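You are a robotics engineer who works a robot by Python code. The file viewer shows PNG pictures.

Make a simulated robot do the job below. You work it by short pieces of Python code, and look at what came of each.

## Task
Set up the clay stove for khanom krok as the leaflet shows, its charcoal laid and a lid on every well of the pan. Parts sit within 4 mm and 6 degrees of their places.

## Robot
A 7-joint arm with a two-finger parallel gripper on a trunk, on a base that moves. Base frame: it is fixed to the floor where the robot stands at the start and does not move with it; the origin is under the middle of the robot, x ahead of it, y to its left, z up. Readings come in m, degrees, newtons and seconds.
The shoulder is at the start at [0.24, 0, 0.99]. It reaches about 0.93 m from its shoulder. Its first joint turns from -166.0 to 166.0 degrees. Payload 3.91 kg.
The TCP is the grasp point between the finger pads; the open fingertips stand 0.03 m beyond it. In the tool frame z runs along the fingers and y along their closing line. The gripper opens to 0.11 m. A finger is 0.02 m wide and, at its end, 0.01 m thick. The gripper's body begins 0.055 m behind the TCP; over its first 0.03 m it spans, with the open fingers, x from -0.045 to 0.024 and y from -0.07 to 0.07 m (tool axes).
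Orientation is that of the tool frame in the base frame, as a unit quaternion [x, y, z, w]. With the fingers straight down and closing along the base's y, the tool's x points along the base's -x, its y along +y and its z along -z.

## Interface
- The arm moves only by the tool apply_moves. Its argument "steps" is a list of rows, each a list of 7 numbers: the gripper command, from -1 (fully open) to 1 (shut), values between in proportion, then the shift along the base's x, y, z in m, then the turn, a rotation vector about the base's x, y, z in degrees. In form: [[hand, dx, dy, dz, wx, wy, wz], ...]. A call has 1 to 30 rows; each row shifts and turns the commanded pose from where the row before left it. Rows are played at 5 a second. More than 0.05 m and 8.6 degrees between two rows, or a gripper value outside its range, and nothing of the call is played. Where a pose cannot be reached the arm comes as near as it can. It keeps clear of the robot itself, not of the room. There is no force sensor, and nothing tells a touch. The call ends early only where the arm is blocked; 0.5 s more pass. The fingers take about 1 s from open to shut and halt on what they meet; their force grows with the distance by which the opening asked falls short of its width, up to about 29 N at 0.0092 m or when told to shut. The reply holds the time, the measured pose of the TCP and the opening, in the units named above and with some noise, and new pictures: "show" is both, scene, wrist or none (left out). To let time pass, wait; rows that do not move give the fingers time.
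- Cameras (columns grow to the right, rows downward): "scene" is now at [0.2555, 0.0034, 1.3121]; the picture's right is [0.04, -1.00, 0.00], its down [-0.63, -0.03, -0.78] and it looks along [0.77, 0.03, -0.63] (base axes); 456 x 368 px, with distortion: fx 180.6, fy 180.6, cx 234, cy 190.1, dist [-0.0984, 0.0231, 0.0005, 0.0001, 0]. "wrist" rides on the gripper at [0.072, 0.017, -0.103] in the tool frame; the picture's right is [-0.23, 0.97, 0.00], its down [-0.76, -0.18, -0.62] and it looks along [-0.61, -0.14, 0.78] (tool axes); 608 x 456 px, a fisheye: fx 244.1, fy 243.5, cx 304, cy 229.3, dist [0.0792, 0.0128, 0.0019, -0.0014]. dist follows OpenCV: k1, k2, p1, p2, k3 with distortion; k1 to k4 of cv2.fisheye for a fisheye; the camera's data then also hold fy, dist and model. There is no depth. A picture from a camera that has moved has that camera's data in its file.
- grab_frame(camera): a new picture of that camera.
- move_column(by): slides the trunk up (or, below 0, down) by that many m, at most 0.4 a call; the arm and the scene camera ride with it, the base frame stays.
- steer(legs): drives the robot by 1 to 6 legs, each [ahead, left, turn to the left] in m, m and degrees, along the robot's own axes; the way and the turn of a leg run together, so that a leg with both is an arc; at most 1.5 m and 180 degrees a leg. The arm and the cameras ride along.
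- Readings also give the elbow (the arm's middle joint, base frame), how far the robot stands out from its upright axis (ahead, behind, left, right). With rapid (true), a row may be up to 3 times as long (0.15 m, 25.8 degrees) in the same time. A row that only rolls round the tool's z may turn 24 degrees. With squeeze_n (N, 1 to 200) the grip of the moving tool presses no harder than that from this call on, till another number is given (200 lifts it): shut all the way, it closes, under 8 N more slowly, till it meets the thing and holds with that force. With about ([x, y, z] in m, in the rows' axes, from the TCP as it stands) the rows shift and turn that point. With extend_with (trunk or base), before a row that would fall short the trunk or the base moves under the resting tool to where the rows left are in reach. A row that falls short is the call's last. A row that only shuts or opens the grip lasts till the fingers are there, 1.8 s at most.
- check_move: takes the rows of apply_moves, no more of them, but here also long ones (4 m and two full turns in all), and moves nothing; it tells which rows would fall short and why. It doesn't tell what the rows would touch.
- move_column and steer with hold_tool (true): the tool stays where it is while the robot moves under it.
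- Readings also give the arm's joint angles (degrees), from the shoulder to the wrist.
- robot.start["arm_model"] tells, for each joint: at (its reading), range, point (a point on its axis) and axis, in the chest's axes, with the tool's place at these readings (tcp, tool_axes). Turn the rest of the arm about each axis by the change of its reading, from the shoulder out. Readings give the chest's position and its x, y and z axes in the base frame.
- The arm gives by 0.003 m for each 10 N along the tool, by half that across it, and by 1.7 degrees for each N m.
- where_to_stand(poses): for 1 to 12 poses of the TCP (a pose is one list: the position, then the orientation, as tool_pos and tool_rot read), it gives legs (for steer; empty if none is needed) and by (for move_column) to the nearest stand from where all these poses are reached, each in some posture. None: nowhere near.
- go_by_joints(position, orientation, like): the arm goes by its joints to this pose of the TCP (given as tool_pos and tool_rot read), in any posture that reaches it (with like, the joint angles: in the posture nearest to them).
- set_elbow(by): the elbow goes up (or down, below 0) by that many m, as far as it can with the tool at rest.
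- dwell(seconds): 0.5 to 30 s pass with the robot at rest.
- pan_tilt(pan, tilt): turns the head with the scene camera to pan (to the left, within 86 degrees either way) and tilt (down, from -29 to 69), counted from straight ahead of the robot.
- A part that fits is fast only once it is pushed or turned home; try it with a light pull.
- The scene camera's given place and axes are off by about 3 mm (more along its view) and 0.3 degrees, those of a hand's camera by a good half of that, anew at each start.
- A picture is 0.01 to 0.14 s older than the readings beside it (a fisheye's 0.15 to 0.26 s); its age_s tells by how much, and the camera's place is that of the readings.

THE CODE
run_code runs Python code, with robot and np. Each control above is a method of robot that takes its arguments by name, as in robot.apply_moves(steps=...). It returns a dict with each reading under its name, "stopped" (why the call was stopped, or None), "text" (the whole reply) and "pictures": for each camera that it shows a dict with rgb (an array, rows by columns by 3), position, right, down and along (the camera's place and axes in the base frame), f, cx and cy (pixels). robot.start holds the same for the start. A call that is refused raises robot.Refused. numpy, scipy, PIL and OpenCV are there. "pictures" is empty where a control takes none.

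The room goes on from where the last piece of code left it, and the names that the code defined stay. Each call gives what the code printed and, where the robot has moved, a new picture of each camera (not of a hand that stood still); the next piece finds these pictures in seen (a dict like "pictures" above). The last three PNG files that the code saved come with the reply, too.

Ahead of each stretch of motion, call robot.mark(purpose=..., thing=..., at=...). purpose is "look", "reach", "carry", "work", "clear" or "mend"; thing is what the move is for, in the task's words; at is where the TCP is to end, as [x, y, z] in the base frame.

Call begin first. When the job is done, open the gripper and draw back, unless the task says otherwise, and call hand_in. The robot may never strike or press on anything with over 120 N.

Request:
begin()

```text
The code runs in /workdir/runs/start0.
clock: 0.0
tool_pos: [0.5296, -0.2993, 1.0042]
tool_rot: [0.0, 1.0, 0.0, 0.0]
grip_width: 0.11
joint angles: [105.9, 110.0, -69.5, 110.0, 116.2, -101.1, 10.3]
elbow: [0.1801, -0.3304, 1.1251]
trunk travel left (down, up): [-0.505, 0.178]
robot x, y, heading: [0.0004, -0.0006, 0.1]
stands out: [0.575, 0.34, 0.34, 0.399]
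chest position: [0.1407, -0.0001, 0.9879]
chest axes: [[1.0, 0.0, 0.0], [0.0, 1.0, 0.0], [0.0, 0.0, 1.0]]
head pan, tilt: [2.3, 39.2]
at 0 s; pictures: scene, wrist
```

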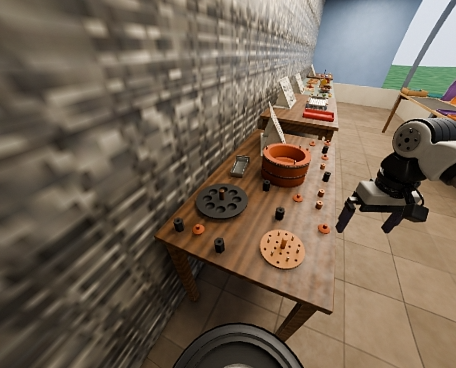

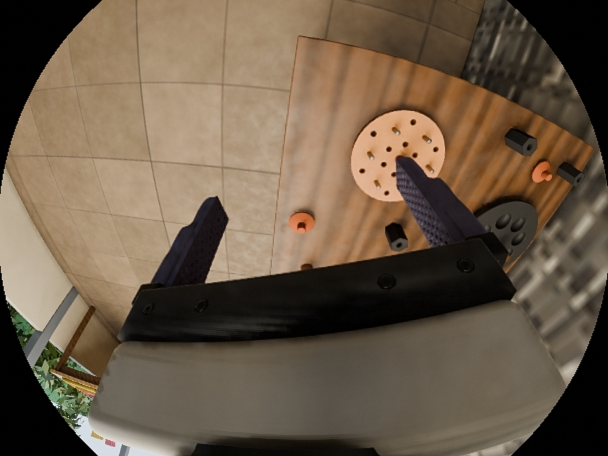

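```python
from PIL import Image
import cv2, json
print(robot.start.keys())
for k,v in robot.start.items():
    if k!='pictures': print(k, v)
for c,p in robot.start['pictures'].items():
    print(c, {k:v for k,v in p.items() if k!='rgb'})
def save(rgb,name,box=None,s=3):
    im=Image.fromarray(rgb)
    if box: im=im.crop(box)
    im=im.resize((int(im.width*s),int(im.height*s)),Image.LANCZOS); im.save(name)
save(robot.start['pictures']['scene']['rgb'],'a.png',(150,90,350,320),5)
save(robot.start['pictures']['wrist']['rgb'],'b.png',None,2)
print([m for m in dir(robot) if not m.startswith('_')])
```

```text
dict_keys(['stopped', 'text', 'clock', 'tool_pos', 'tool_rot', 'grip_width', 'joint angles', 'elbow', 'trunk travel left (down, up)', 'robot x, y, heading', 'stands out', 'chest position', 'chest axes', 'head pan, tilt', 'pictures', 'arm_model'])
stopped None
text clock: 0.0
tool_pos: [0.5296, -0.2993, 1.0042]
tool_rot: [0.0, 1.0, 0.0, 0.0]
grip_width: 0.11
joint angles: [105.9, 110.0, -69.5, 110.0, 116.2, -101.1, 10.3]
elbow: [0.1801, -0.3304, 1.1251]
trunk travel left (down, up): [-0.505, 0.178]
robot x, y, heading: [0.0004, -0.0006, 0.1]
stands out: [0.575, 0.34, 0.34, 0.399]
chest position: [0.1407, -0.0001, 0.9879]
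chest axes: [[1.0, 0.0, 0.0], [0.0, 1.0, 0.0], [0.0, 0.0, 1.0]]
head pan, tilt: [2.3, 39.2]
clock 0.0
tool_pos [0.5296, -0.2993, 1.0042]
tool_rot [0.0, 1.0, 0.0, 0.0]
grip_width 0.11
joint angles [105.9, 110.0, -69.5, 110.0, 116.2, -101.1, 10.3]
elbow [0.1801, -0.3304, 1.1251]
trunk travel left (down, up) [-0.505, 0.178]
robot x, y, heading [0.0004, -0.0006, 0.1]
stands out [0.575, 0.34, 0.34, 0.399]
chest position [0.1407, -0.0001, 0.9879]
chest axes [[1.0, 0.0, 0.0], [0.0, 1.0, 0.0], [0.0, 0.0, 1.0]]
head pan, tilt [2.3, 39.2]
arm_model {'at': [105.94, 109.95, -69.53, 110.03, 116.19, -101.07, 10.3], 'range': [[-164.0, 164.0], [-66.0, 124.0], [-147.0, 147.0], [2.0, 147.0], [-164.0, 164.0], [-115.0, 115.0], [-172.0, 172.0]], 'point': [[0.1, 0.0, 0.1], [0.1, 0.0, 0.0], [0.0721, -0.0976, 0.0369], [0.04, -0.3304, 0.1344], [0.1539, -0.3419, 0.1718], [0.3903, -0.2989, 0.2188], [0.3903, -0.2989, 0.1488]], 'axis': [[0.0, 0.0, -1.0], [-0.9615, 0.2747, 0.0], [-0.2582, -0.9038, 0.3412], [-0.2484, 0.4034, 0.8807], [0.9656, 0.1755, 0.1919], [0.1789, -0.9839, 0.0], [0.0, 0.0, -1.0]], 'slides': [False, False, False, False, False, False, False], 'tcp': [0.3903, -0.2989, 0.0138], 'tool_axes': [[-1.0, -0.0001, 0.0], [-0.0001, 1.0, 0.0], [0.0, 0.0, -1.0]]}
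scene {'position': array([0.2555, 0.0034, 1.3121]), 'right': array([ 0.0397, -0.9992,  0.    ]), 'down': array([-0.6311, -0.0251, -0.7753]), 'along': array([ 0.7747,  0.0308, -0.6316]), 'f': 180.6, 'cx': 234.0, 'cy': 190.1, 'fy': 180.6, 'dist': array([-0.0984,  0.0231,  0.0005,  0.0001,  0.    ]), 'model': 'radial', 'age_s': 0.037}
wrist {'position': array([ 0.4572, -0.2802,  1.1077]), 'right': array([ 2.279e-01,  9.737e-01, -2.000e-04]), 'down': array([ 0.7612, -0.1781,  0.6236]), 'along': array([ 0.6071, -0.1423, -0.7818]), 'f': 244.1, 'cx': 304.0, 'cy': 229.3, 'fy': 243.5, 'dist': array([ 0.0792,  0.0128,  0.0019, -0.0014]), 'model': 'fisheye', 'age_s': 0.186}
['Refused', 'start']
at 0 s; pictures: a.png, b.png
```

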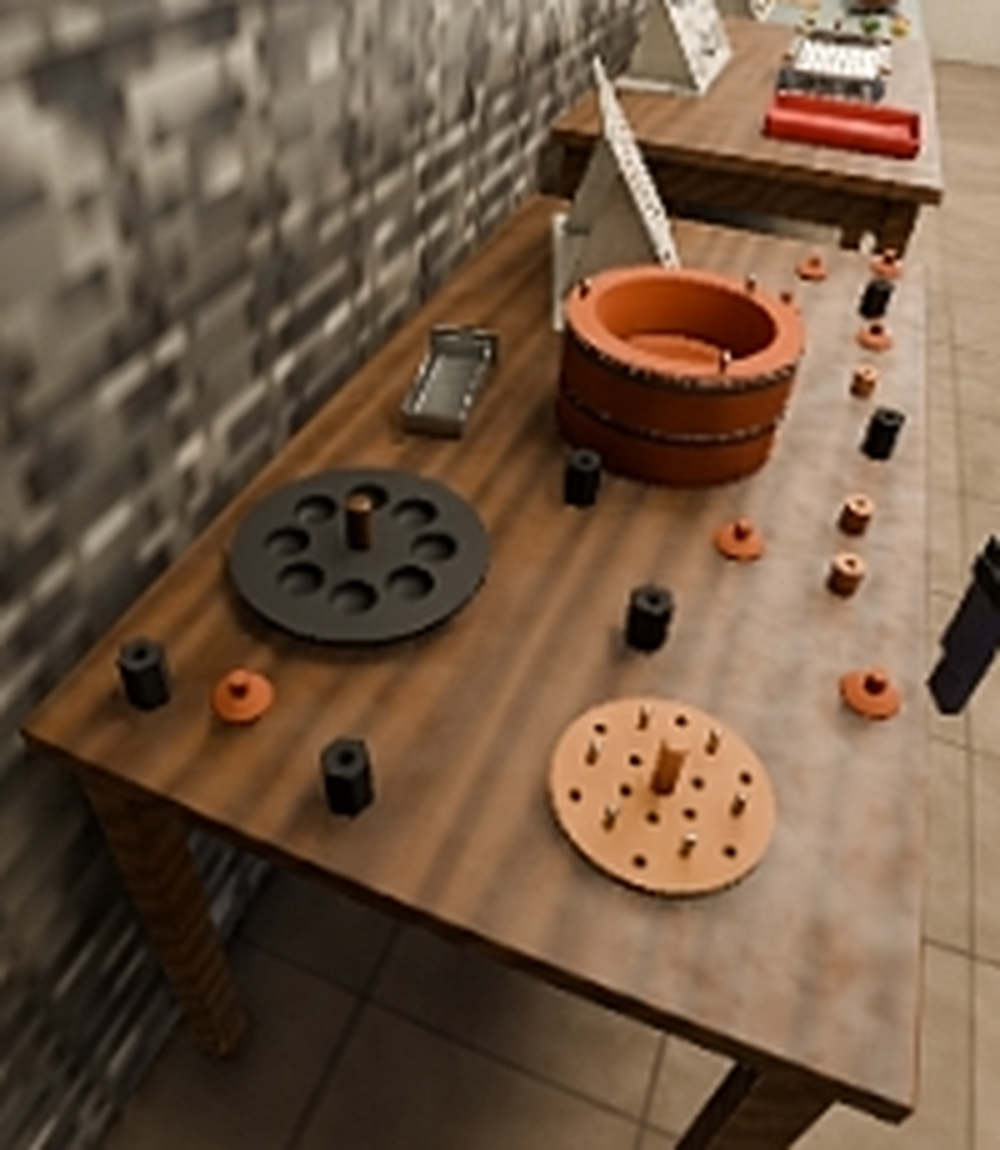

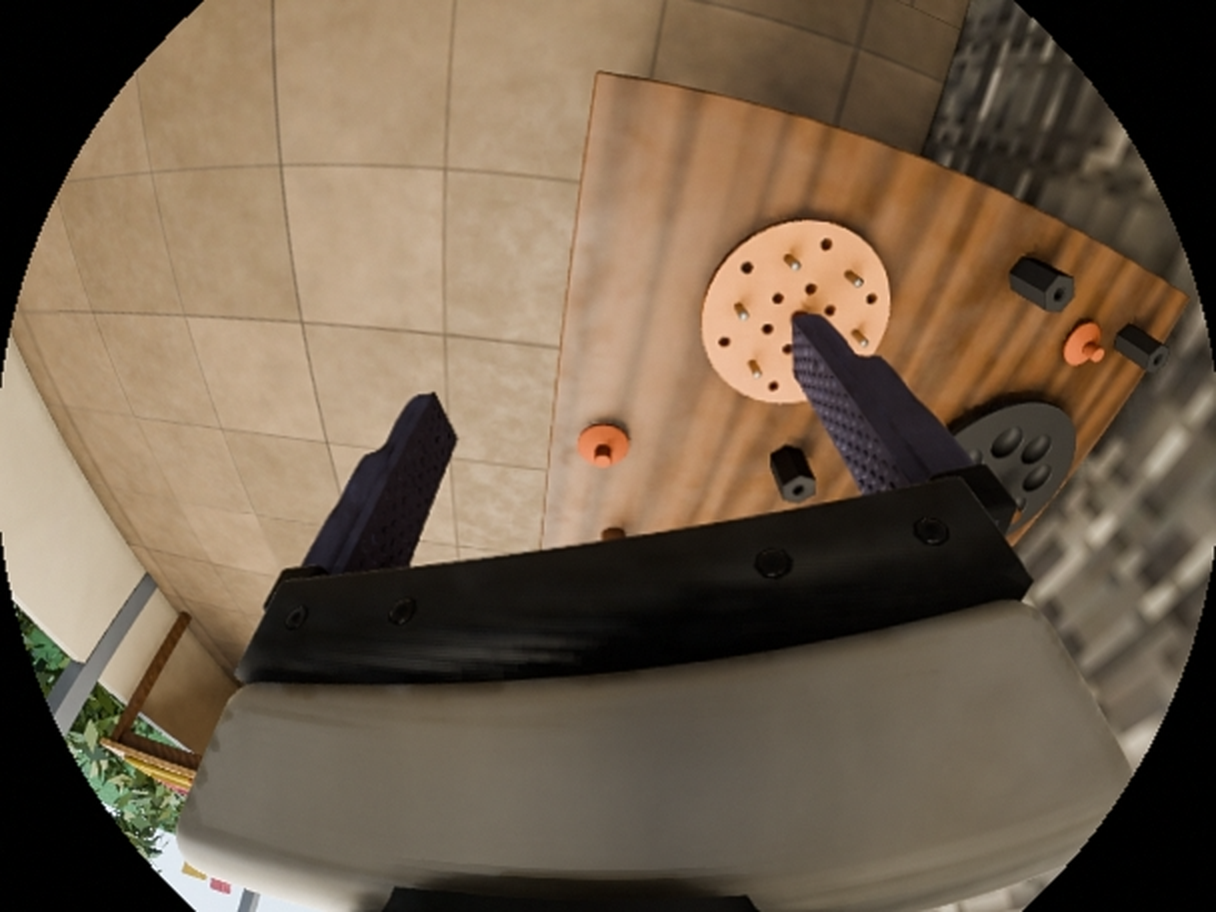

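```python
from scipy.spatial.transform import Rotation as R
from scipy.optimize import least_squares
np.set_printoptions(precision=4,suppress=True,linewidth=160)
def Kof(p): return np.array([[p['f'],0,p['cx']],[0,p['fy'],p['cy']],[0,0,1.]])
def Rof(p):
    M=np.stack([p['right'],p['down'],p['along']],1); u,s,vt=np.linalg.svd(M); return u@vt
def rays(p,uv):
    uv=np.asarray(uv,float).reshape(-1,1,2)
    if p['model']=='fisheye':
        x=(uv[:,0,0]-p['cx'])/p['f']; y=(uv[:,0,1]-p['cy'])/p['fy']; td=np.hypot(x,y)+1e-12; k=p['dist']; t=td.copy()
        for i in range(20):
            f=t*(1+k[0]*t**2+k[1]*t**4+k[2]*t**6+k[3]*t**8)-td
            t-=f/(1+3*k[0]*t**2+5*k[1]*t**4+7*k[2]*t**6+9*k[3]*t**8)
        d=np.stack([np.sin(t)*x/td,np.sin(t)*y/td,np.cos(t)],1)
    else:
        n=cv2.undistortPointsIter(uv,Kof(p),np.array(p['dist']),None,None,(3,100,1e-9)).reshape(-1,2)
        d=np.c_[n,np.ones(len(n))]; d/=np.linalg.norm(d,axis=1)[:,None]
    return d@Rof(p).T
def proj(p,X):
    X=np.asarray(X,float).reshape(-1,3); c=(X-p['position'])@Rof(p); k=p['dist']
    if p['model']=='fisheye':
        r=np.hypot(c[:,0],c[:,1])+1e-12; t=np.arctan2(r,c[:,2]); td=t*(1+k[0]*t**2+k[1]*t**4+k[2]*t**6+k[3]*t**8)
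        return np.c_[p['cx']+p['f']*td*c[:,0]/r,p['cy']+p['fy']*td*c[:,1]/r]
    x=c[:,0]/c[:,2];y=c[:,1]/c[:,2];r2=x*x+y*y;g=1+k[0]*r2+k[1]*r2**2+k[4]*r2**3
    return np.c_[p['cx']+p['f']*(x*g+2*k[2]*x*y+k[3]*(r2+2*x*x)),p['cy']+p['fy']*(y*g+k[2]*(r2+2*y*y)+2*k[3]*x*y)]
def onz(p,uv,z):
    d=rays(p,uv); return p['position']+d*((z-p['position'][2])/d[:,2])[:,None]
def tri(obs):
    A=np.zeros((3,3));b=np.zeros(3)
    for p,uv in obs:
        d=rays(p,uv)[0];M=np.eye(3)-np.outer(d,d);A+=M;b+=M@p['position']
    X=np.linalg.solve(A,b)
    return X,[np.round(proj(p,X)[0]-uv,1) for p,uv in obs]
S0=robot.start['pictures']['scene'];W0=robot.start['pictures']['wrist']
def sc(u,v,box=(150,90),s=5): return np.array([box[0]+(u+.5)/s-.5,box[1]+(v+.5)/s-.5])
def wr(u,v): return sc(u,v,(0,0),2)
for n,a,b in [('corner near right',(912,1108),(597,71)),('corner near left',(22,732),(1189,295)),('lid knob',(876,680),(604,459)),('coal',(651,598),(798,489)),('coal',(346,755),(1059,295)),('hole',(730,851),(747,267)),('hole',(639,861),(826,244)),('hole',(574,795),(871,298)),('hole',(745,777),(724,342))]:
    print(n,*tri([(S0,sc(*a)),(W0,wr(*b))]))
```

```text
corner near right [ 0.4248 -0.2792  0.7236] [array([0.6, 0.6]), array([1.1, 0.9])]
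corner near left [0.6708 0.3388 0.7275] [array([-0., -0.]), array([-0., -0.])]
lid knob [ 0.7375 -0.3505  0.7442] [array([-0. , -0.2]), array([-0.1, -0.4])]
coal [ 0.8022 -0.1698  0.7667] [array([-0. ,  0.2]), array([0.1, 0.5])]
coal [0.629  0.0717 0.776 ] [array([0. , 0.2]), array([0.1, 0.4])]
hole [ 0.5856 -0.199   0.7351] [array([0.1, 0.3]), array([0.4, 0.6])]
hole [ 0.5768 -0.1337  0.7355] [array([0.1, 0.3]), array([0.3, 0.6])]
hole [ 0.6293 -0.0931  0.7342] [array([0.1, 0.2]), array([0.2, 0.5])]
hole [ 0.6486 -0.2241  0.7323] [array([0.1, 0.3]), array([0.3, 0.6])]
at 0 s; pictures: none, as the robot has not moved
```

```python
from PIL import ImageDraw
def ortho(p,z,x0,x1,y0,y1,res=0.002,grid=0.1,name=None,rgb=None):
    # picture up=+x, left=+y
    xs=np.arange(x1,x0,-res);ys=np.arange(y1,y0,-res)
    X,Y=np.meshgrid(xs,ys,indexing='ij');P=np.c_[X.ravel(),Y.ravel(),np.full(X.size,z)]
    uv=proj(p,P).astype(np.float32); c=(P-p['position'])@Rof(p)
    uv[c[:,2]/np.linalg.norm(c,axis=1)<(0.45 if p['model']!='fisheye' else 0.1)]=-10
    im=cv2.remap(p['rgb'] if rgb is None else rgb,uv[:,0].reshape(X.shape),uv[:,1].reshape(X.shape),cv2.INTER_CUBIC)
    I=Image.fromarray(im);d=ImageDraw.Draw(I)
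    if grid:
        for x in np.arange(np.ceil(x0/grid)*grid,x1,grid):
            d.line([(0,(x1-x)/res),(I.width,(x1-x)/res)],fill=(0,255,255),width=1);d.text((2,(x1-x)/res),'%.2f'%x)
        for y in np.arange(np.ceil(y0/grid)*grid,y1,grid):
            d.line([((y1-y)/res,0),((y1-y)/res,I.height)],fill=(0,255,255),width=1);d.text(((y1-y)/res+2,2),'%.2f'%y)
    if name:I.save(name)
    return I
ortho(S0,0.728,0.2,2.2,-1.2,0.6,name='a.png')
ortho(S0,0.0,-0.2,3.8,-2.6,0.9,res=.004,grid=.25,name='b.png')
print(onz(S0,[sc(912,1108),sc(22,732),sc(532,195),sc(925,255)],0.728))
```

```text
[[ 0.425  -0.2758  0.728 ]
 [ 0.6705  0.3385  0.728 ]
 [ 1.8559 -0.1312  0.728 ]
 [ 1.6455 -0.7646  0.728 ]]
at 0 s; pictures: a.png, b.png
```

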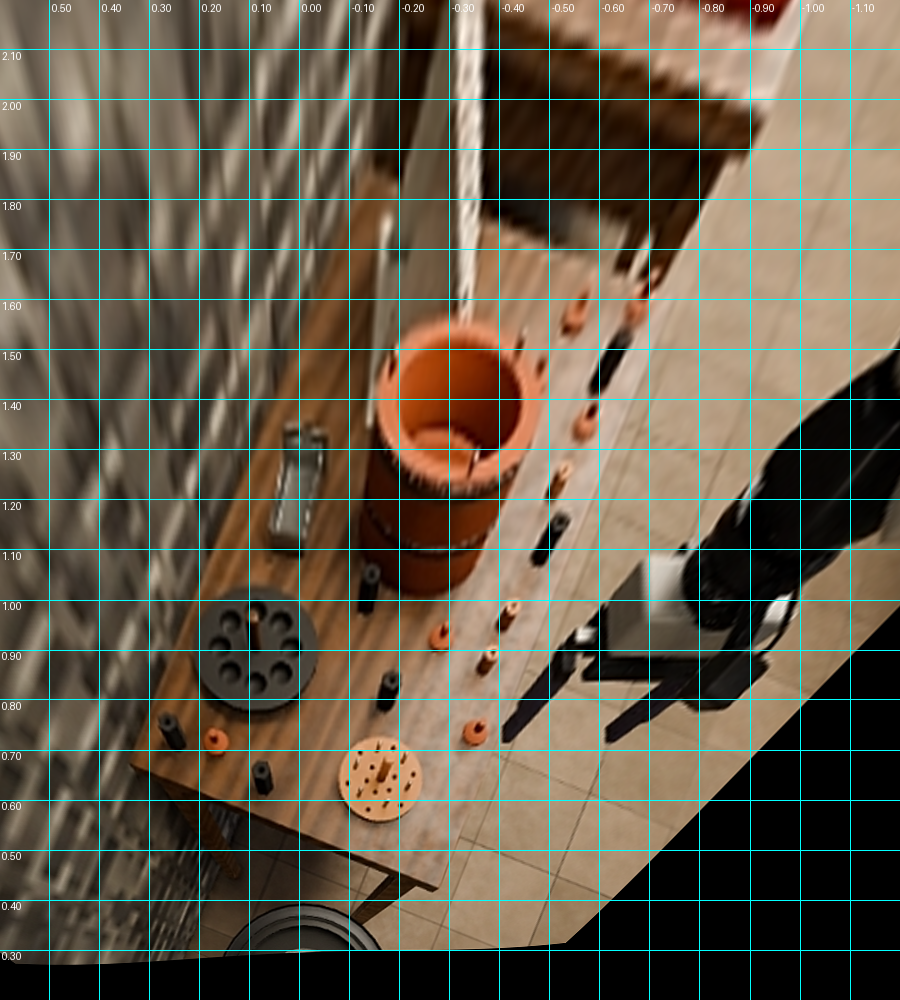

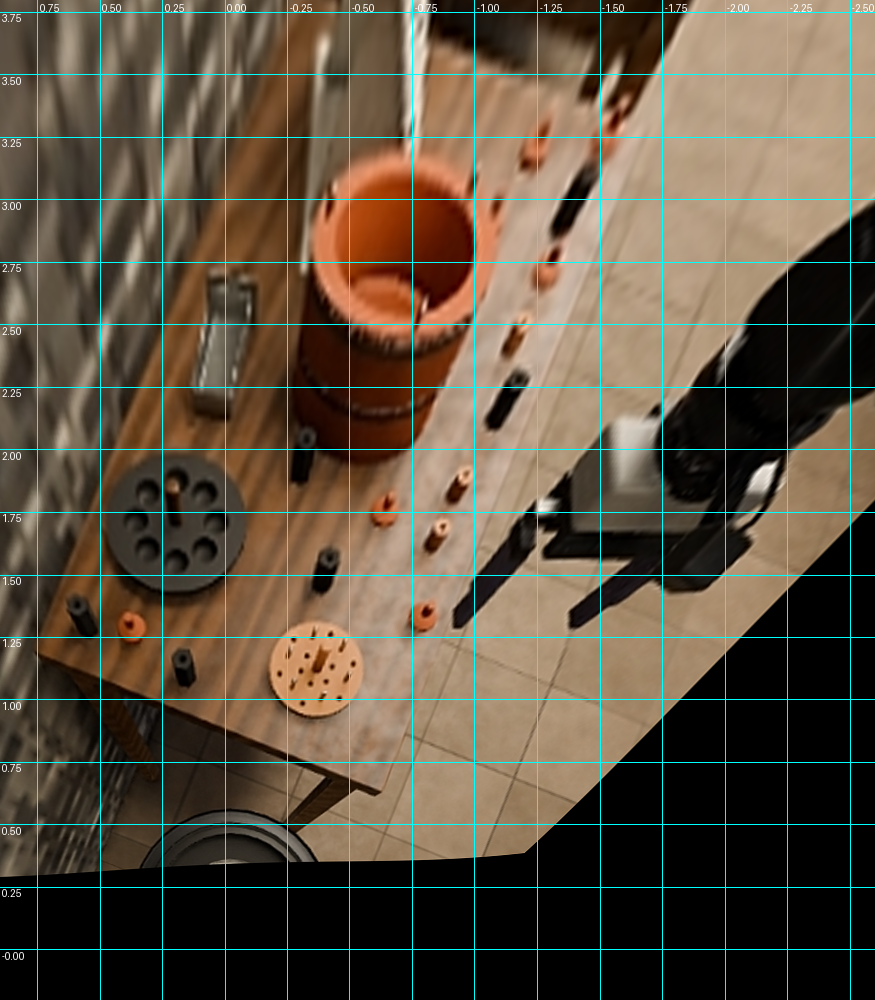

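```python
ortho(W0,0.0,-1.2,2.4,-2.6,0.9,res=.004,grid=.25,name='b.png')
print(robot.where_to_stand(poses=[[1.13,-0.26,0.95,0,1,0,0]]))
```

```text
{'stopped': None, 'text': 'legs: [[0.525, -0.675, 0.0]]\nby: 0.0', 'legs': [[0.525, -0.675, 0.0]], 'by': 0.0, 'pictures': {}}
at 0 s; pictures: scene, wrist, b.png
```

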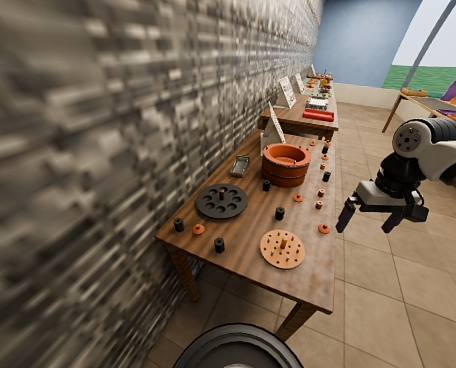

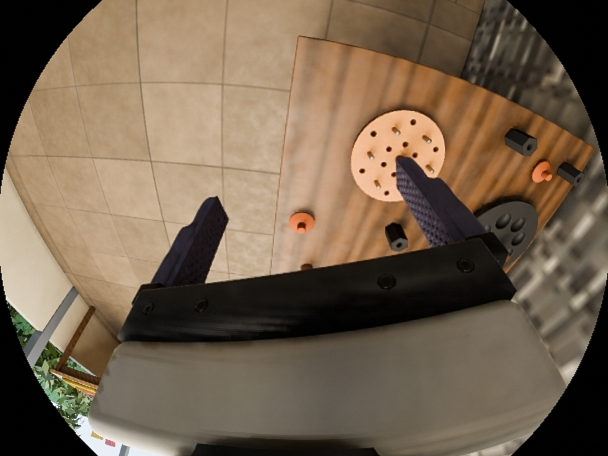

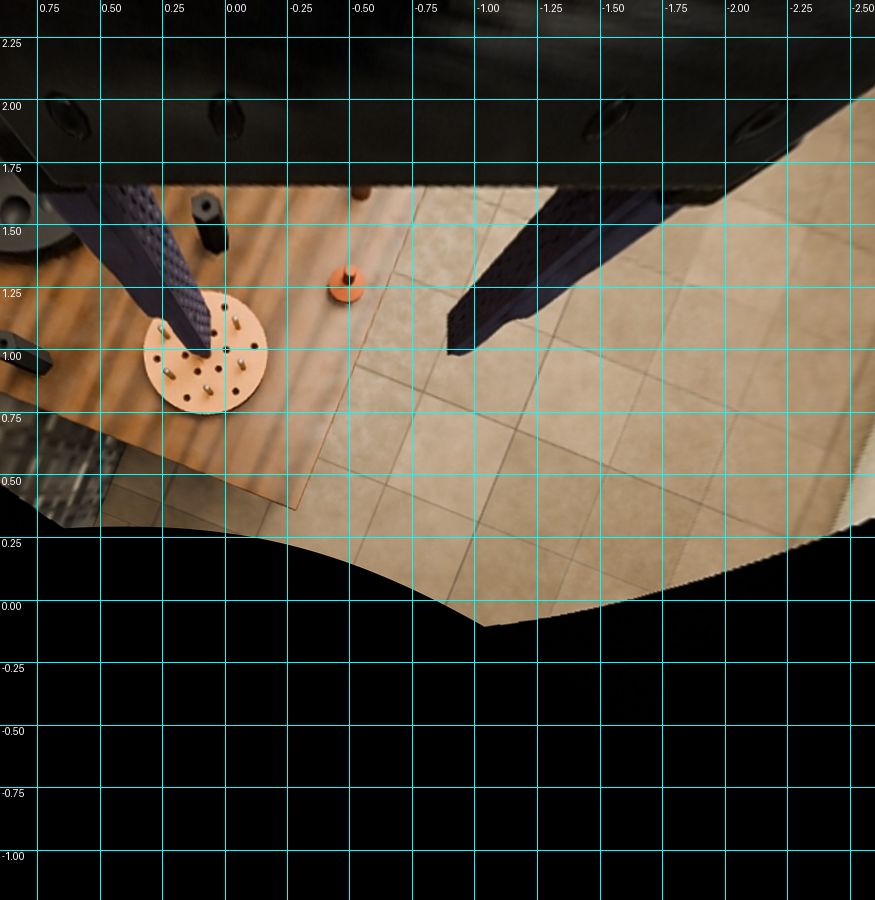

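```python
robot.mark(purpose="look",thing="the floor on the way to the table's front",at=[0.5296,-0.2993,1.0042])
r=robot.pan_tilt(pan=-80,tilt=55)
print(r['text'])
```

```text
clock: 2.0
tool_pos: [0.5296, -0.2993, 1.0042]
tool_rot: [0.0, 1.0, 0.0, 0.0]
grip_width: 0.11
joint angles: [105.9, 110.0, -69.5, 110.0, 116.2, -101.1, 10.3]
elbow: [0.1801, -0.3304, 1.1251]
trunk travel left (down, up): [-0.505, 0.178]
robot x, y, heading: [0.0004, -0.0006, 0.1]
stands out: [0.575, 0.34, 0.34, 0.399]
chest position: [0.1407, -0.0001, 0.9879]
chest axes: [[1.0, 0.0, 0.0], [0.0, 1.0, 0.0], [0.0, 0.0, 1.0]]
head pan, tilt: [-80.1, 55.0]
at 2 s; pictures: scene, wrist
```

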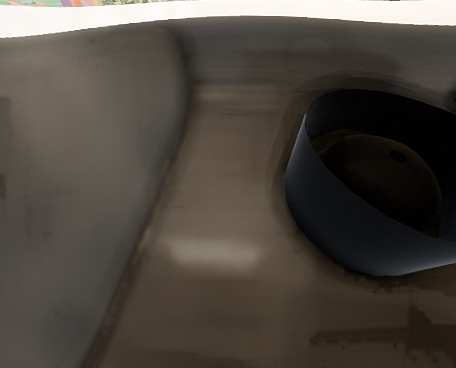

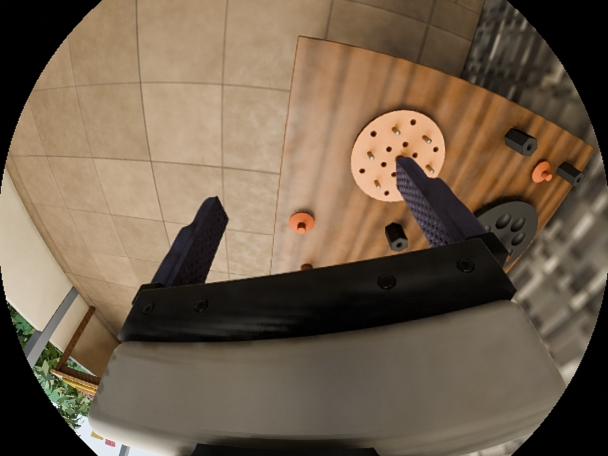

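```python
T0=np.array([0.425,-0.276,0]);ang=np.radians(-21.8)
U=np.array([np.cos(ang),np.sin(ang),0]);V=np.array([-np.sin(ang),np.cos(ang),0]);Z=np.array([0,0,1.])
def tb(u,v,z=0): return T0+u*U+v*V+z*Z
def bt(P):
    P=np.asarray(P,float); return np.stack([(P-T0)@U,(P-T0)@V,P[...,2]],-1)
def leg(fr,to):
    th=np.radians(to[2]-fr[2]);h=np.radians(fr[2]);d=np.array(to[:2])-np.array(fr[:2])
    a=h+th/2;k=1 if abs(th)<1e-6 else (th/2)/np.sin(th/2)
    return [float(k*(d[0]*np.cos(a)+d[1]*np.sin(a))),float(k*(-d[0]*np.sin(a)+d[1]*np.cos(a))),float(np.degrees(th))]
g=tb(0.68,-0.45)
legs=[leg([0,0,0.1],[-0.03,-0.45,0.1]),leg([-0.03,-0.45,0.1],[g[0],g[1],68.2])];print(legs)
robot.mark(purpose="reach",thing="the stove's table, from its front",at=list(tb(0.98,0.08,1.004)))
robot.pan_tilt(pan=0,tilt=40)
r=robot.steer(legs=legs);print(r['text'])
save(r['pictures']['scene']['rgb'],'a.png',None,3)
```

```text
[[-0.03078535207205287, -0.4499469547600025, 0.0], [0.5117104528806048, -0.9836860684368358, 68.10000000000001]]
clock: 15.2
tool_pos: [1.3727, -0.5946, 1.0026]
tool_rot: [-0.545, 0.838, 0.0, -0.001]
grip_width: 0.11
joint angles: [105.9, 110.0, -69.5, 110.0, 116.2, -101.1, 10.3]
elbow: [1.2593, -0.9304, 1.1222]
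trunk travel left (down, up): [-0.505, 0.178]
robot x, y, heading: [0.8835, -0.9554, 66.0]
stands out: [0.576, 0.34, 0.34, 0.399]
chest position: [0.9426, -0.83, 0.989]
chest axes: [[0.4057, 0.914, -0.0003], [-0.914, 0.4057, 0.0004], [0.0005, 0.0002, 1.0]]
head pan, tilt: [0.1, 40.0]
cut short: leg 2
at 15 s; pictures: scene, wrist, a.png
```

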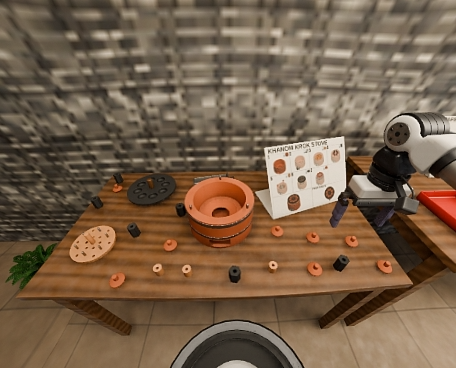

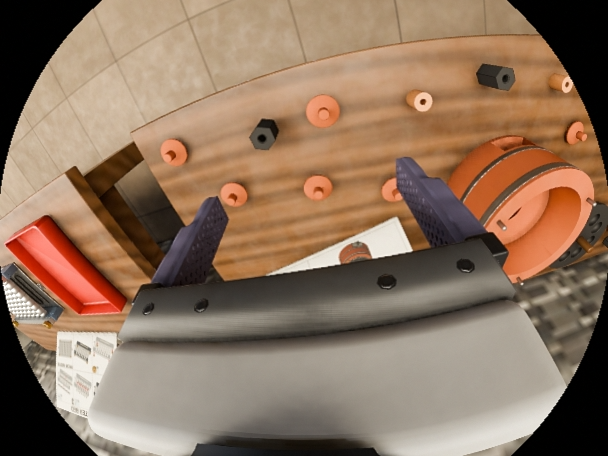

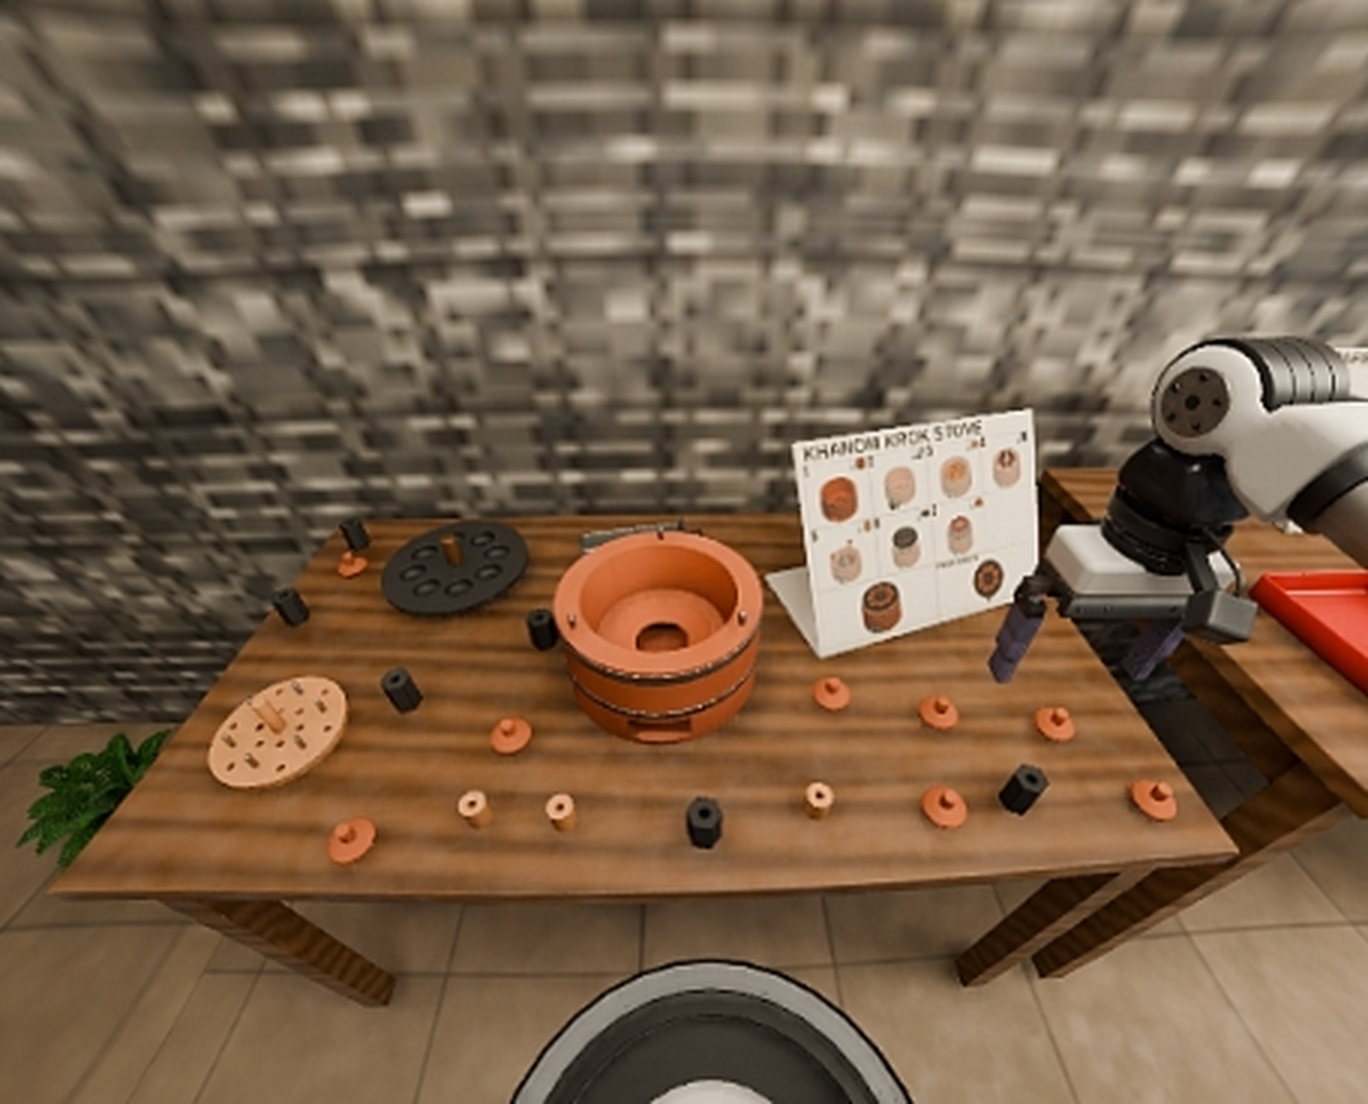

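```python
print(r['stopped'],r.keys())
def grab(cam,n=1):
    ps=[robot.grab_frame(camera=cam)['pictures'][cam] for i in range(n)]
    p=dict(ps[-1]); p['rgb']=np.clip(np.mean([q['rgb'].astype(float) for q in ps],0)+.5,0,255).astype(np.uint8)
    for k in ('position','right','down','along'): p[k]=np.mean([q[k] for q in ps],0)
    p['all']=ps
    return p
S1=grab('scene',8);W1=grab('wrist',4)
print([q['position'] for q in S1['all']]); print(np.std([q['rgb'].astype(float) for q in S1['all']],0).mean())
save(S1['rgb'],'a.png',(255,128,355,225),12)
save(S1['rgb'],'b.png',(170,160,270,260),10)
```

```text
None dict_keys(['stopped', 'text', 'clock', 'tool_pos', 'tool_rot', 'grip_width', 'joint angles', 'elbow', 'trunk travel left (down, up)', 'robot x, y, heading', 'stands out', 'chest position', 'chest axes', 'head pan, tilt', 'cut short', 'pictures'])
[array([ 0.9881, -0.7249,  1.3108]), array([ 0.9881, -0.7249,  1.3108]), array([ 0.9881, -0.7249,  1.3108]), array([ 0.9881, -0.7249,  1.3108]), array([ 0.9881, -0.7249,  1.3108]), array([ 0.9881, -0.7249,  1.3108]), array([ 0.9881, -0.7249,  1.3108]), array([ 0.9881, -0.7249,  1.3108])]
0.6915485311623046
at 15 s; pictures: a.png, b.png
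```

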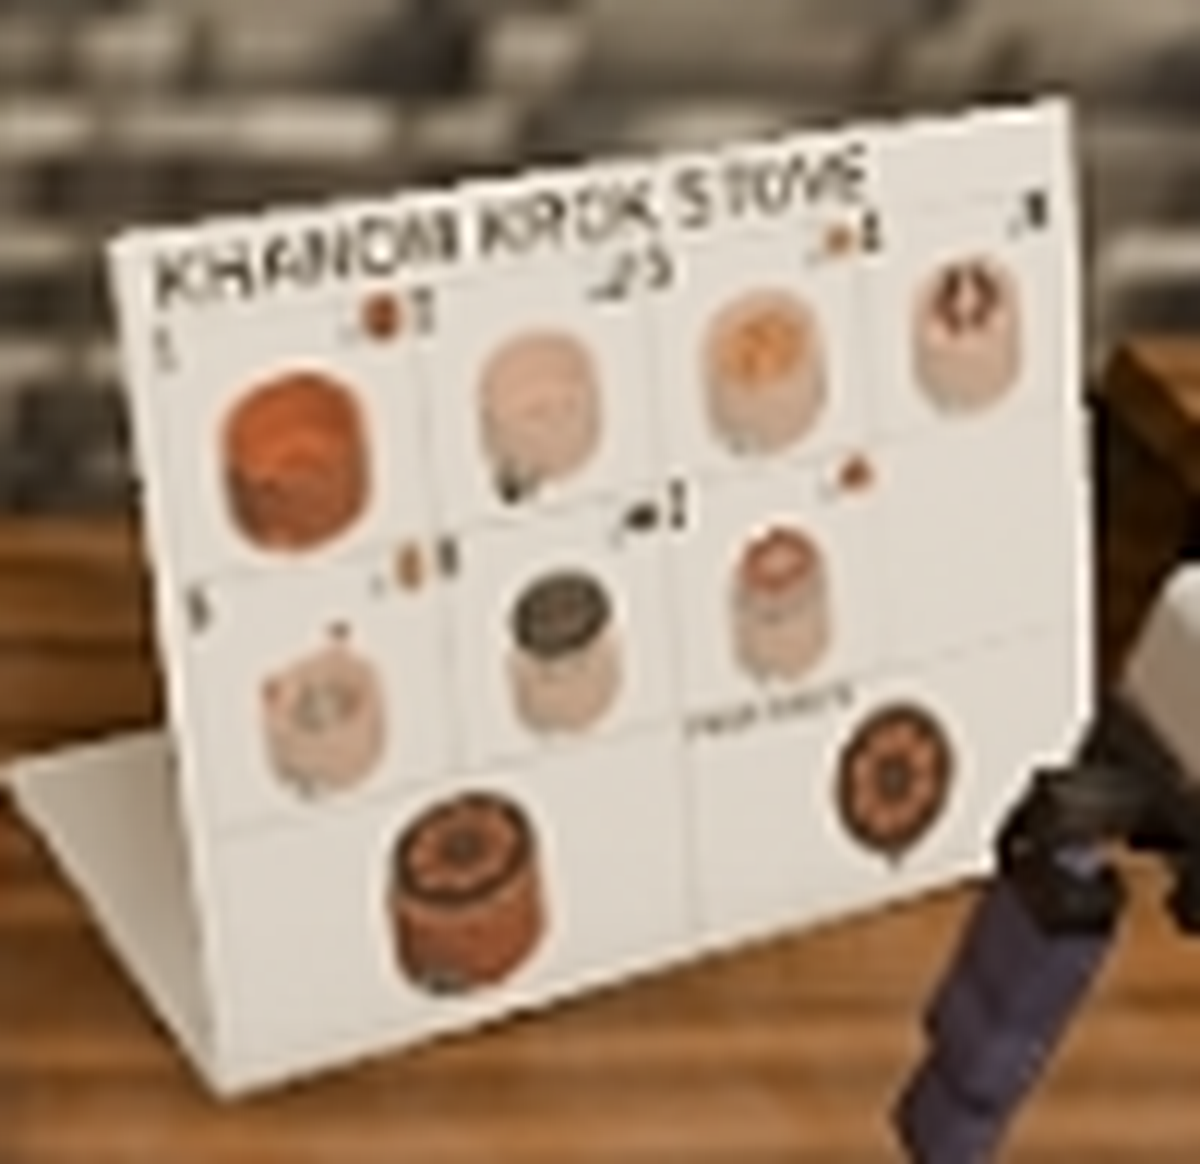

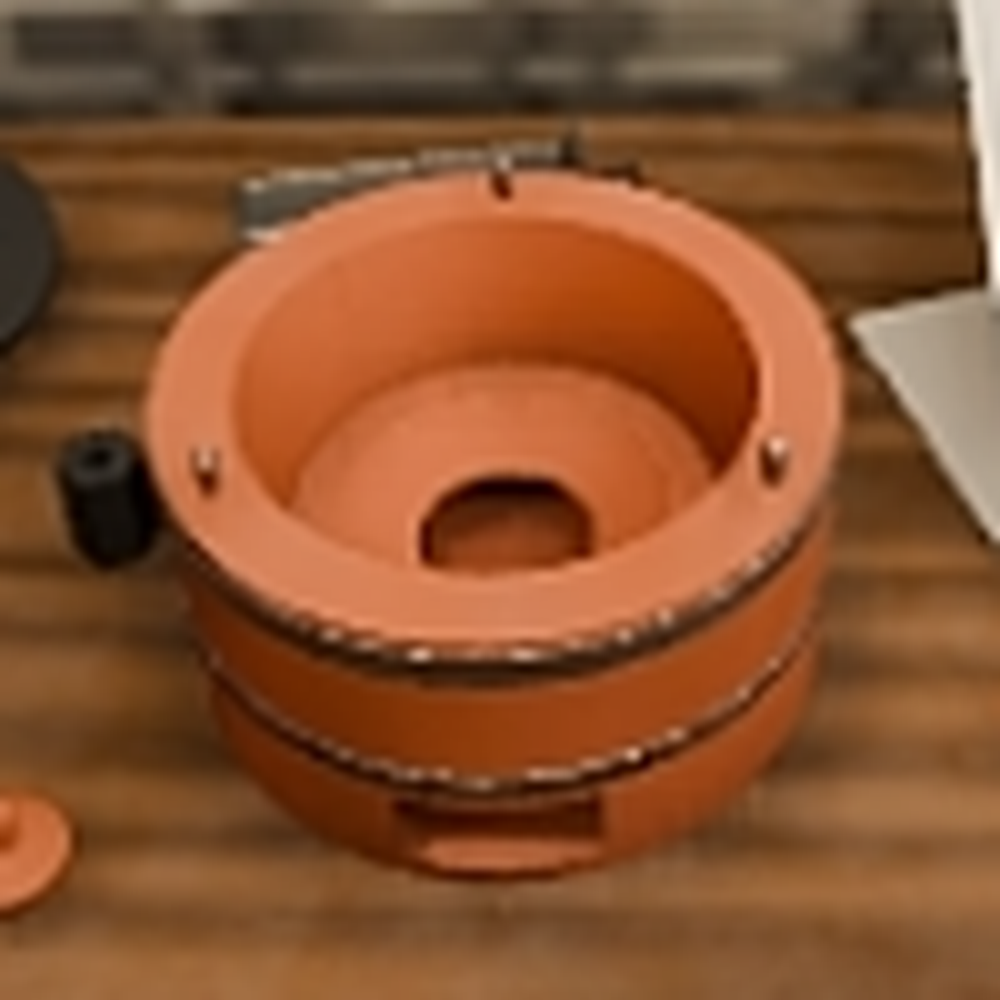

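```python
def s3(u,v): return sc(u,v,(0,0),3)
def sl(u,v): return sc(u,v,(255,128),12)
def sb(u,v): return sc(u,v,(170,160),10)
for n,a,b in [('corner near right',(912,1108),s3(52,890)),('lid knob',(876,680),s3(343,829)),('coal',(651,598),s3(396,677)),('coal',(346,755),s3(284,595)),('coal',(142,648),s3(348,524)),('coal',(583,458),sb(100,453)),('coal',(888,414),s3(703,809)),('pin L',(725,355),sb(205,458)),('pin R',(751,280),sb(776,445)),('pin B',(585,281),sb(503,165)),('leaf TL',(597,58),sl(108,240)),('pan knob',(359,502),s3(450,540))]:
    X,e=tri([(S0,sc(*a)),(S1,b)]);print(n,bt(X),e)
print(bt(onz(S1,[sl(220,1100),sl(990,872),sl(0,772),s3(1237,851),s3(52,890)],0.728)))
print(bt(np.array(r['tool_pos'])),bt(S1['position']))
save(W1['rgb'],'a.png',None,2)
save(W1['rgb'],'b.png',(430,110,608,300),6)
save(S0['rgb'],'c.png',(222,145,260,185),24)
```

```text
corner near right [ 0.0034 -0.0039  0.7194] [array([0.4, 0.3]), array([ 0.6, -0.4])]
lid knob [0.3121 0.0472 0.7485] [array([0.2, 0.1]), array([ 0.2, -0.2])]
coal [0.3074 0.238  0.7707] [array([0.1, 0.1]), array([ 0.1, -0.2])]
coal [0.0616 0.399  0.7741] [array([0.1, 0.2]), array([ 0.1, -0.1])]
coal [0.0789 0.5877 0.7779] [array([0.4, 0.7]), array([ 0.2, -0.6])]
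coal [0.4761 0.3468 0.771 ] [array([0.1, 0.2]), array([ 0.1, -0.2])]
coal [0.6992 0.0565 0.7701] [array([0.2, 0.2]), array([ 0.2, -0.5])]
pin L [0.5545 0.2372 0.8753] [array([0.2, 0.3]), array([ 0.1, -0.4])]
pin R [0.7509 0.2386 0.8718] [array([0., 0.]), array([ 0. , -0.1])]
pin B [0.6529 0.4065 0.8757] [array([0.2, 0.4]), array([ 0.1, -0.5])]
leaf TL [0.8308 0.4458 1.0301] [array([2.3, 7.6]), array([  1.2, -11.7])]
pan knob [0.2986 0.5088 0.7909] [array([0.2, 0.3]), array([ 0.1, -0.3])]
[[ 0.8717  0.2888  0.728 ]
 [ 1.2105  0.3923  0.728 ]
 [ 0.8155  0.4689  0.728 ]
 [ 1.2845 -0.0129  0.728 ]
 [ 0.0127 -0.0079  0.728 ]]
[0.9982 0.0561 1.0026] [ 0.6895 -0.2077  1.3108]
at 15 s; pictures: a.png, b.png, c.png
```

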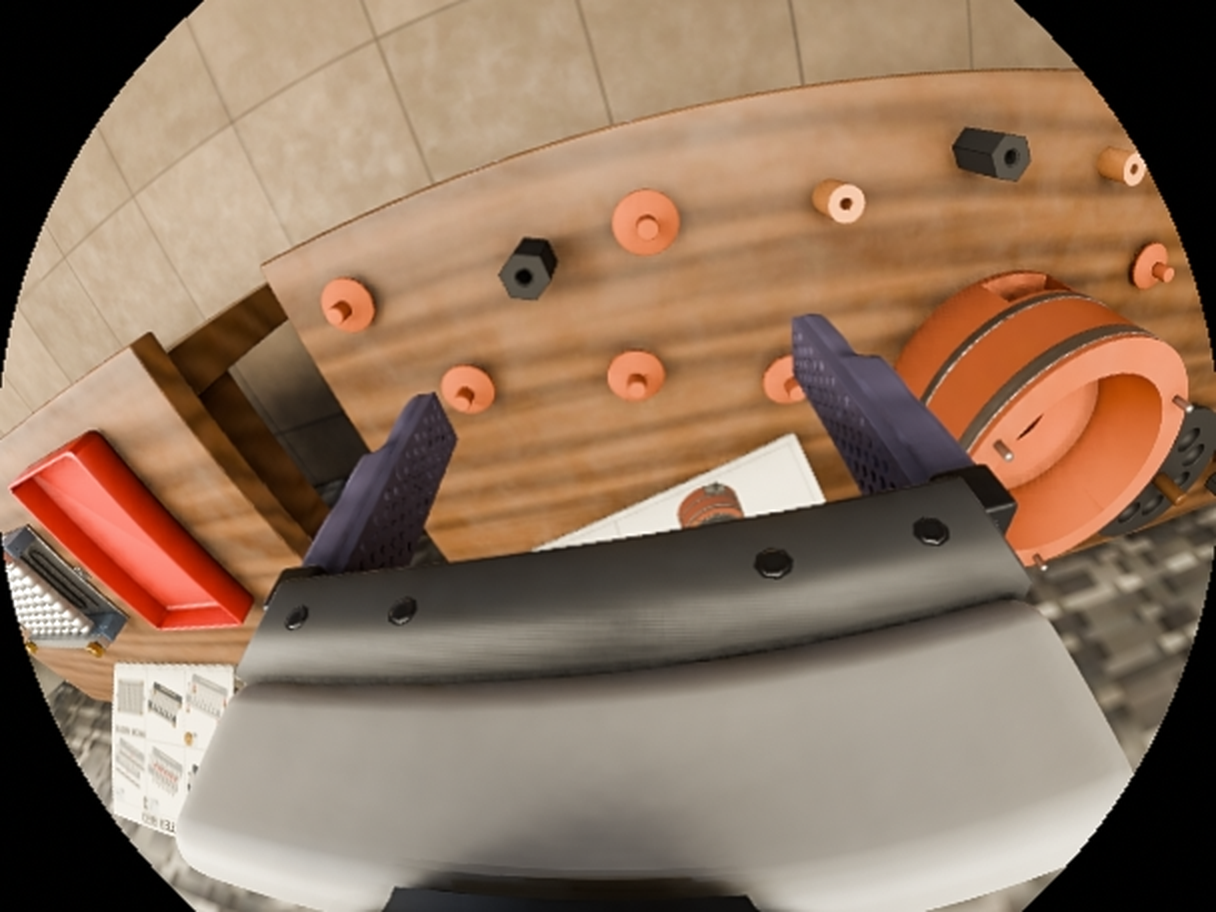

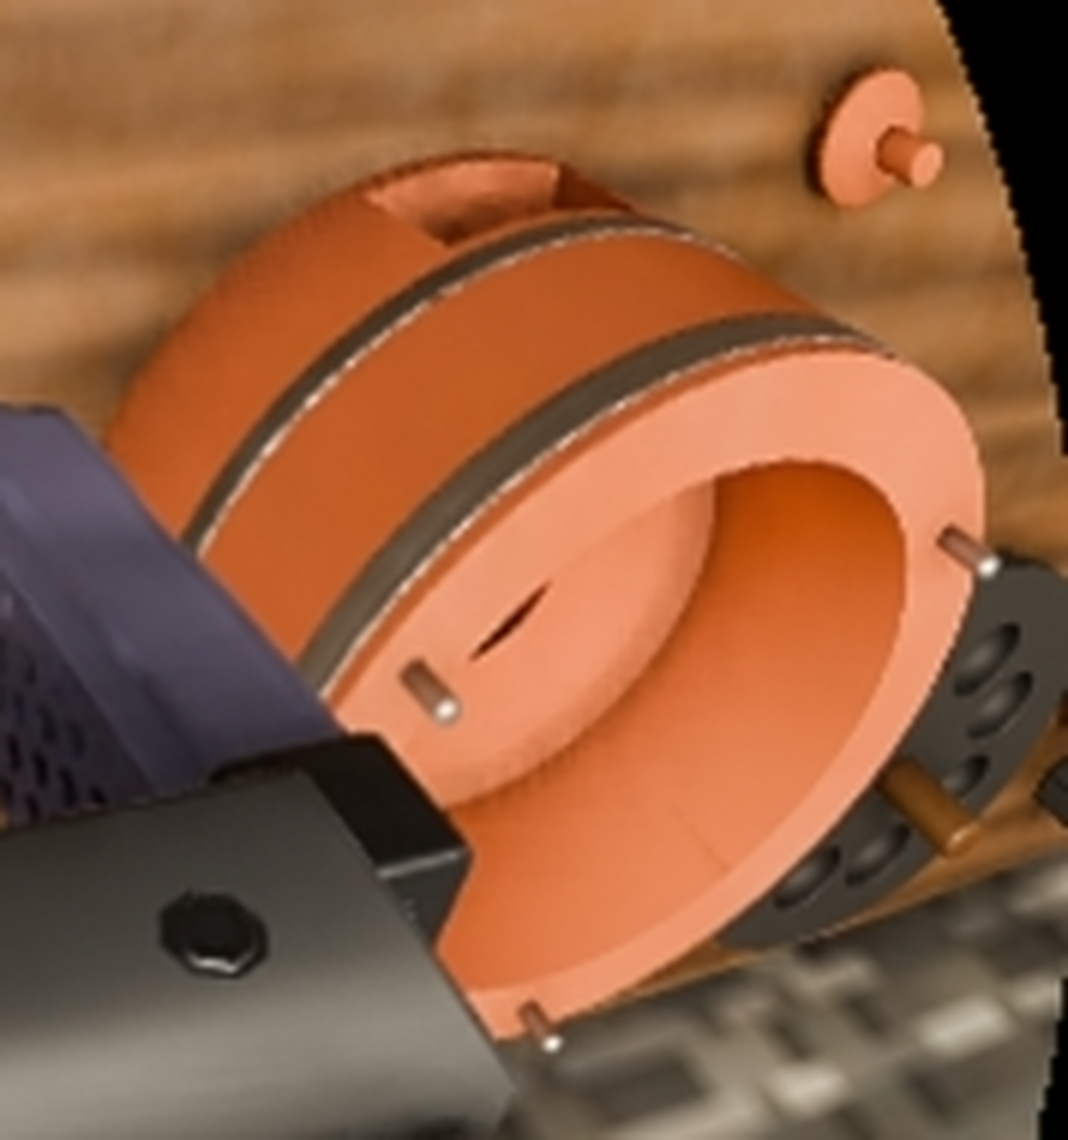

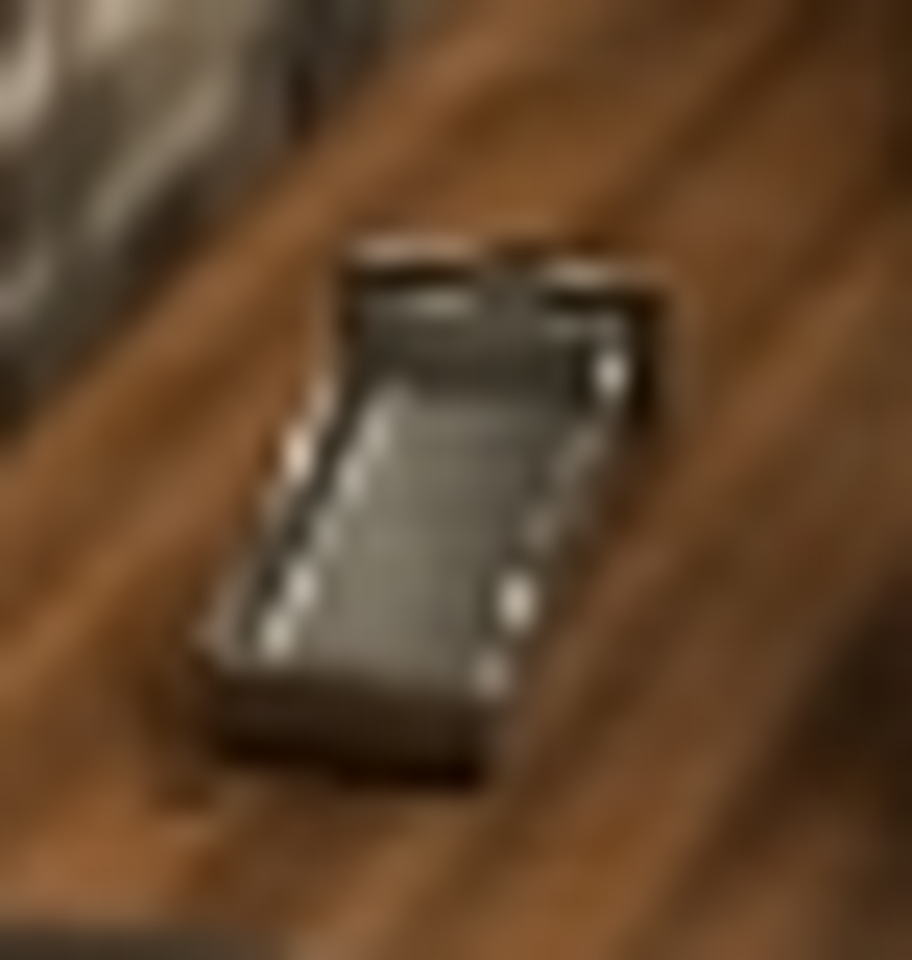

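```python
AM=robot.start['arm_model']
AP=np.array(AM['point']);AA=np.array(AM['axis']);AA/=np.linalg.norm(AA,axis=1)[:,None];Q0=np.array(AM['at']);RNG=np.array(AM['range'])
def chest(r): return np.array(r['chest position']),np.array(r['chest axes']).T
def fk(q,ch):
    Rm=np.eye(3);t=np.zeros(3);pts=[]
    for i in range(7):
        pts.append(Rm@AP[i]+t)
        Ri=R.from_rotvec(AA[i]*np.radians(q[i]-Q0[i])).as_matrix()
        t=Rm@(AP[i]-Ri@AP[i])+t;Rm=Rm@Ri
    p=Rm@np.array(AM['tcp'])+t;Rt=Rm@np.array(AM['tool_axes']).T
    return ch[1]@p+ch[0],ch[1]@Rt,np.array(pts)@ch[1].T+ch[0]
p,Rt,pts=fk(r['joint angles'],chest(r));print(p,r['tool_pos'],R.from_matrix(Rt).as_quat(),bt(pts))
def ik(P,Rm,ch,q0,w=1e-3):
    q0=np.array(q0,float)
    def f(q):
        p,Rt,_=fk(q,ch)
        return np.r_[(p-P)*100,R.from_matrix(Rt@Rm.T).as_rotvec()*20,(q-q0)*w]
    s=least_squares(f,np.clip(q0,RNG[:,0]+.1,RNG[:,1]-.1),bounds=(RNG[:,0],RNG[:,1]))
    return s.x,np.linalg.norm(s.fun[:3])/100,np.degrees(np.linalg.norm(s.fun[3:6])/20)
# leaflet
BL=tb(0.8717,0.2888,.728);BR=tb(1.2105,0.3923,.728);b=(BR-BL)/np.linalg.norm(BR-BL)
def onplane(p,uv,P0,n):
    d=rays(p,uv);return p['position']+d*(((P0-p['position'])@n)/(d@n))[:,None]
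TL=onplane(S1,sl(108,240),BL,b)[0];print(bt(TL),np.linalg.norm(TL-BL))
nL=np.cross(b,TL-BL);nL/=np.linalg.norm(nL);TR=onplane(S1,sl(1066,98),BL,nL)[0];print(bt(TR),nL@U,nL@V,nL[2])
print(proj(S0,[TL,TR]),sc(597,58))
RT=np.stack([U,V,Z],1)
def tool(yaw=0,tilt=0,side=0):
    # yaw 0: camera toward the table's front (-v), fingers closing along u; tilt>0 leans the fingertips away from the camera side
    R0=np.stack([-V,-U,-Z],1)
    return R.from_rotvec(Z*np.radians(yaw)).as_matrix()@R.from_rotvec(U*np.radians(tilt)).as_matrix()@R.from_rotvec(V*np.radians(side)).as_matrix()@R0
print(np.linalg.det(tool()),R.from_matrix(tool()).as_quat(),tool(0,45)[:,2]@RT)
# hand camera in the tool frame
def pose(r): return np.array(r['tool_pos']),R.from_quat(r['tool_rot']).as_matrix()
p0,R0_=pose(robot.start);CP=R0_.T@(W0['position']-p0);CR=R0_.T@Rof(W0);print(CP,CR)
def vcam(P,Rm):
    c=dict(W0);M=Rm@CR;c.update(position=P+Rm@CP,right=M[:,0],down=M[:,1],along=M[:,2]);return c
def preview(P,Rm,pts,name):
    c=vcam(P,Rm);I=Image.fromarray(W1['rgb']//2);d=ImageDraw.Draw(I)
    for L in pts:
        uv=proj(c,L);d.line([tuple(x) for x in uv],fill=(0,255,0))
    I.save(name)
def poly(*P): return np.concatenate([np.linspace(P[i],P[(i+1)%len(P)],12) for i in range(len(P))])
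Pl=tb(1.0,0.24,1.0);Rl=tool(8,45)
preview(Pl,Rl,[poly(BL,BR,TR,TL)],'a.png')
print(ik(Pl,Rl,chest(r),r['joint angles']), [(Pl+Rl@np.array(x)-BL)@nL for x in [(0,0.06,0.03),(0,-0.06,0.03)]])
```

```text
[ 1.3741 -0.5943  1.003 ] [1.3727, -0.5946, 1.0026] [-0.5453  0.8382 -0.0003 -0.0001] [[ 0.6901 -0.2222  1.089 ]
 [ 0.69   -0.2222  0.989 ]
 [ 0.7865 -0.2537  1.0259]
 [ 1.018  -0.2942  1.1236]
 [ 1.0336 -0.1808  1.161 ]
 [ 0.9994  0.057   1.208 ]
 [ 0.9994  0.057   1.138 ]]
[0.8279 0.4321 0.9876] 0.2997394690329907
[1.2268 0.5538 0.9873] 0.25301236912383096 -0.828218267238202 0.5000392413434134
[[272.5701 116.54  ]
 [269.9419 100.7525]] [269.  101.2]
1.0 [-0.5606  0.8281  0.      0.    ] [-0.      0.7071 -0.7071]
[ 0.0724  0.0191 -0.1035] [[-0.2279 -0.7612 -0.6071]
 [ 0.9737 -0.1781 -0.1423]
 [ 0.0002 -0.6236  0.7818]]
(array([ 95.9333,  92.276 , -68.1725, 107.0731,  96.6187, -65.1346,   3.1369]), np.float64(5.738822774180735e-07), np.float64(0.00037153648948233287)) [np.float64(0.17201956498121102), np.float64(0.18825368885521176)]
at 15 s; pictures: a.png
```

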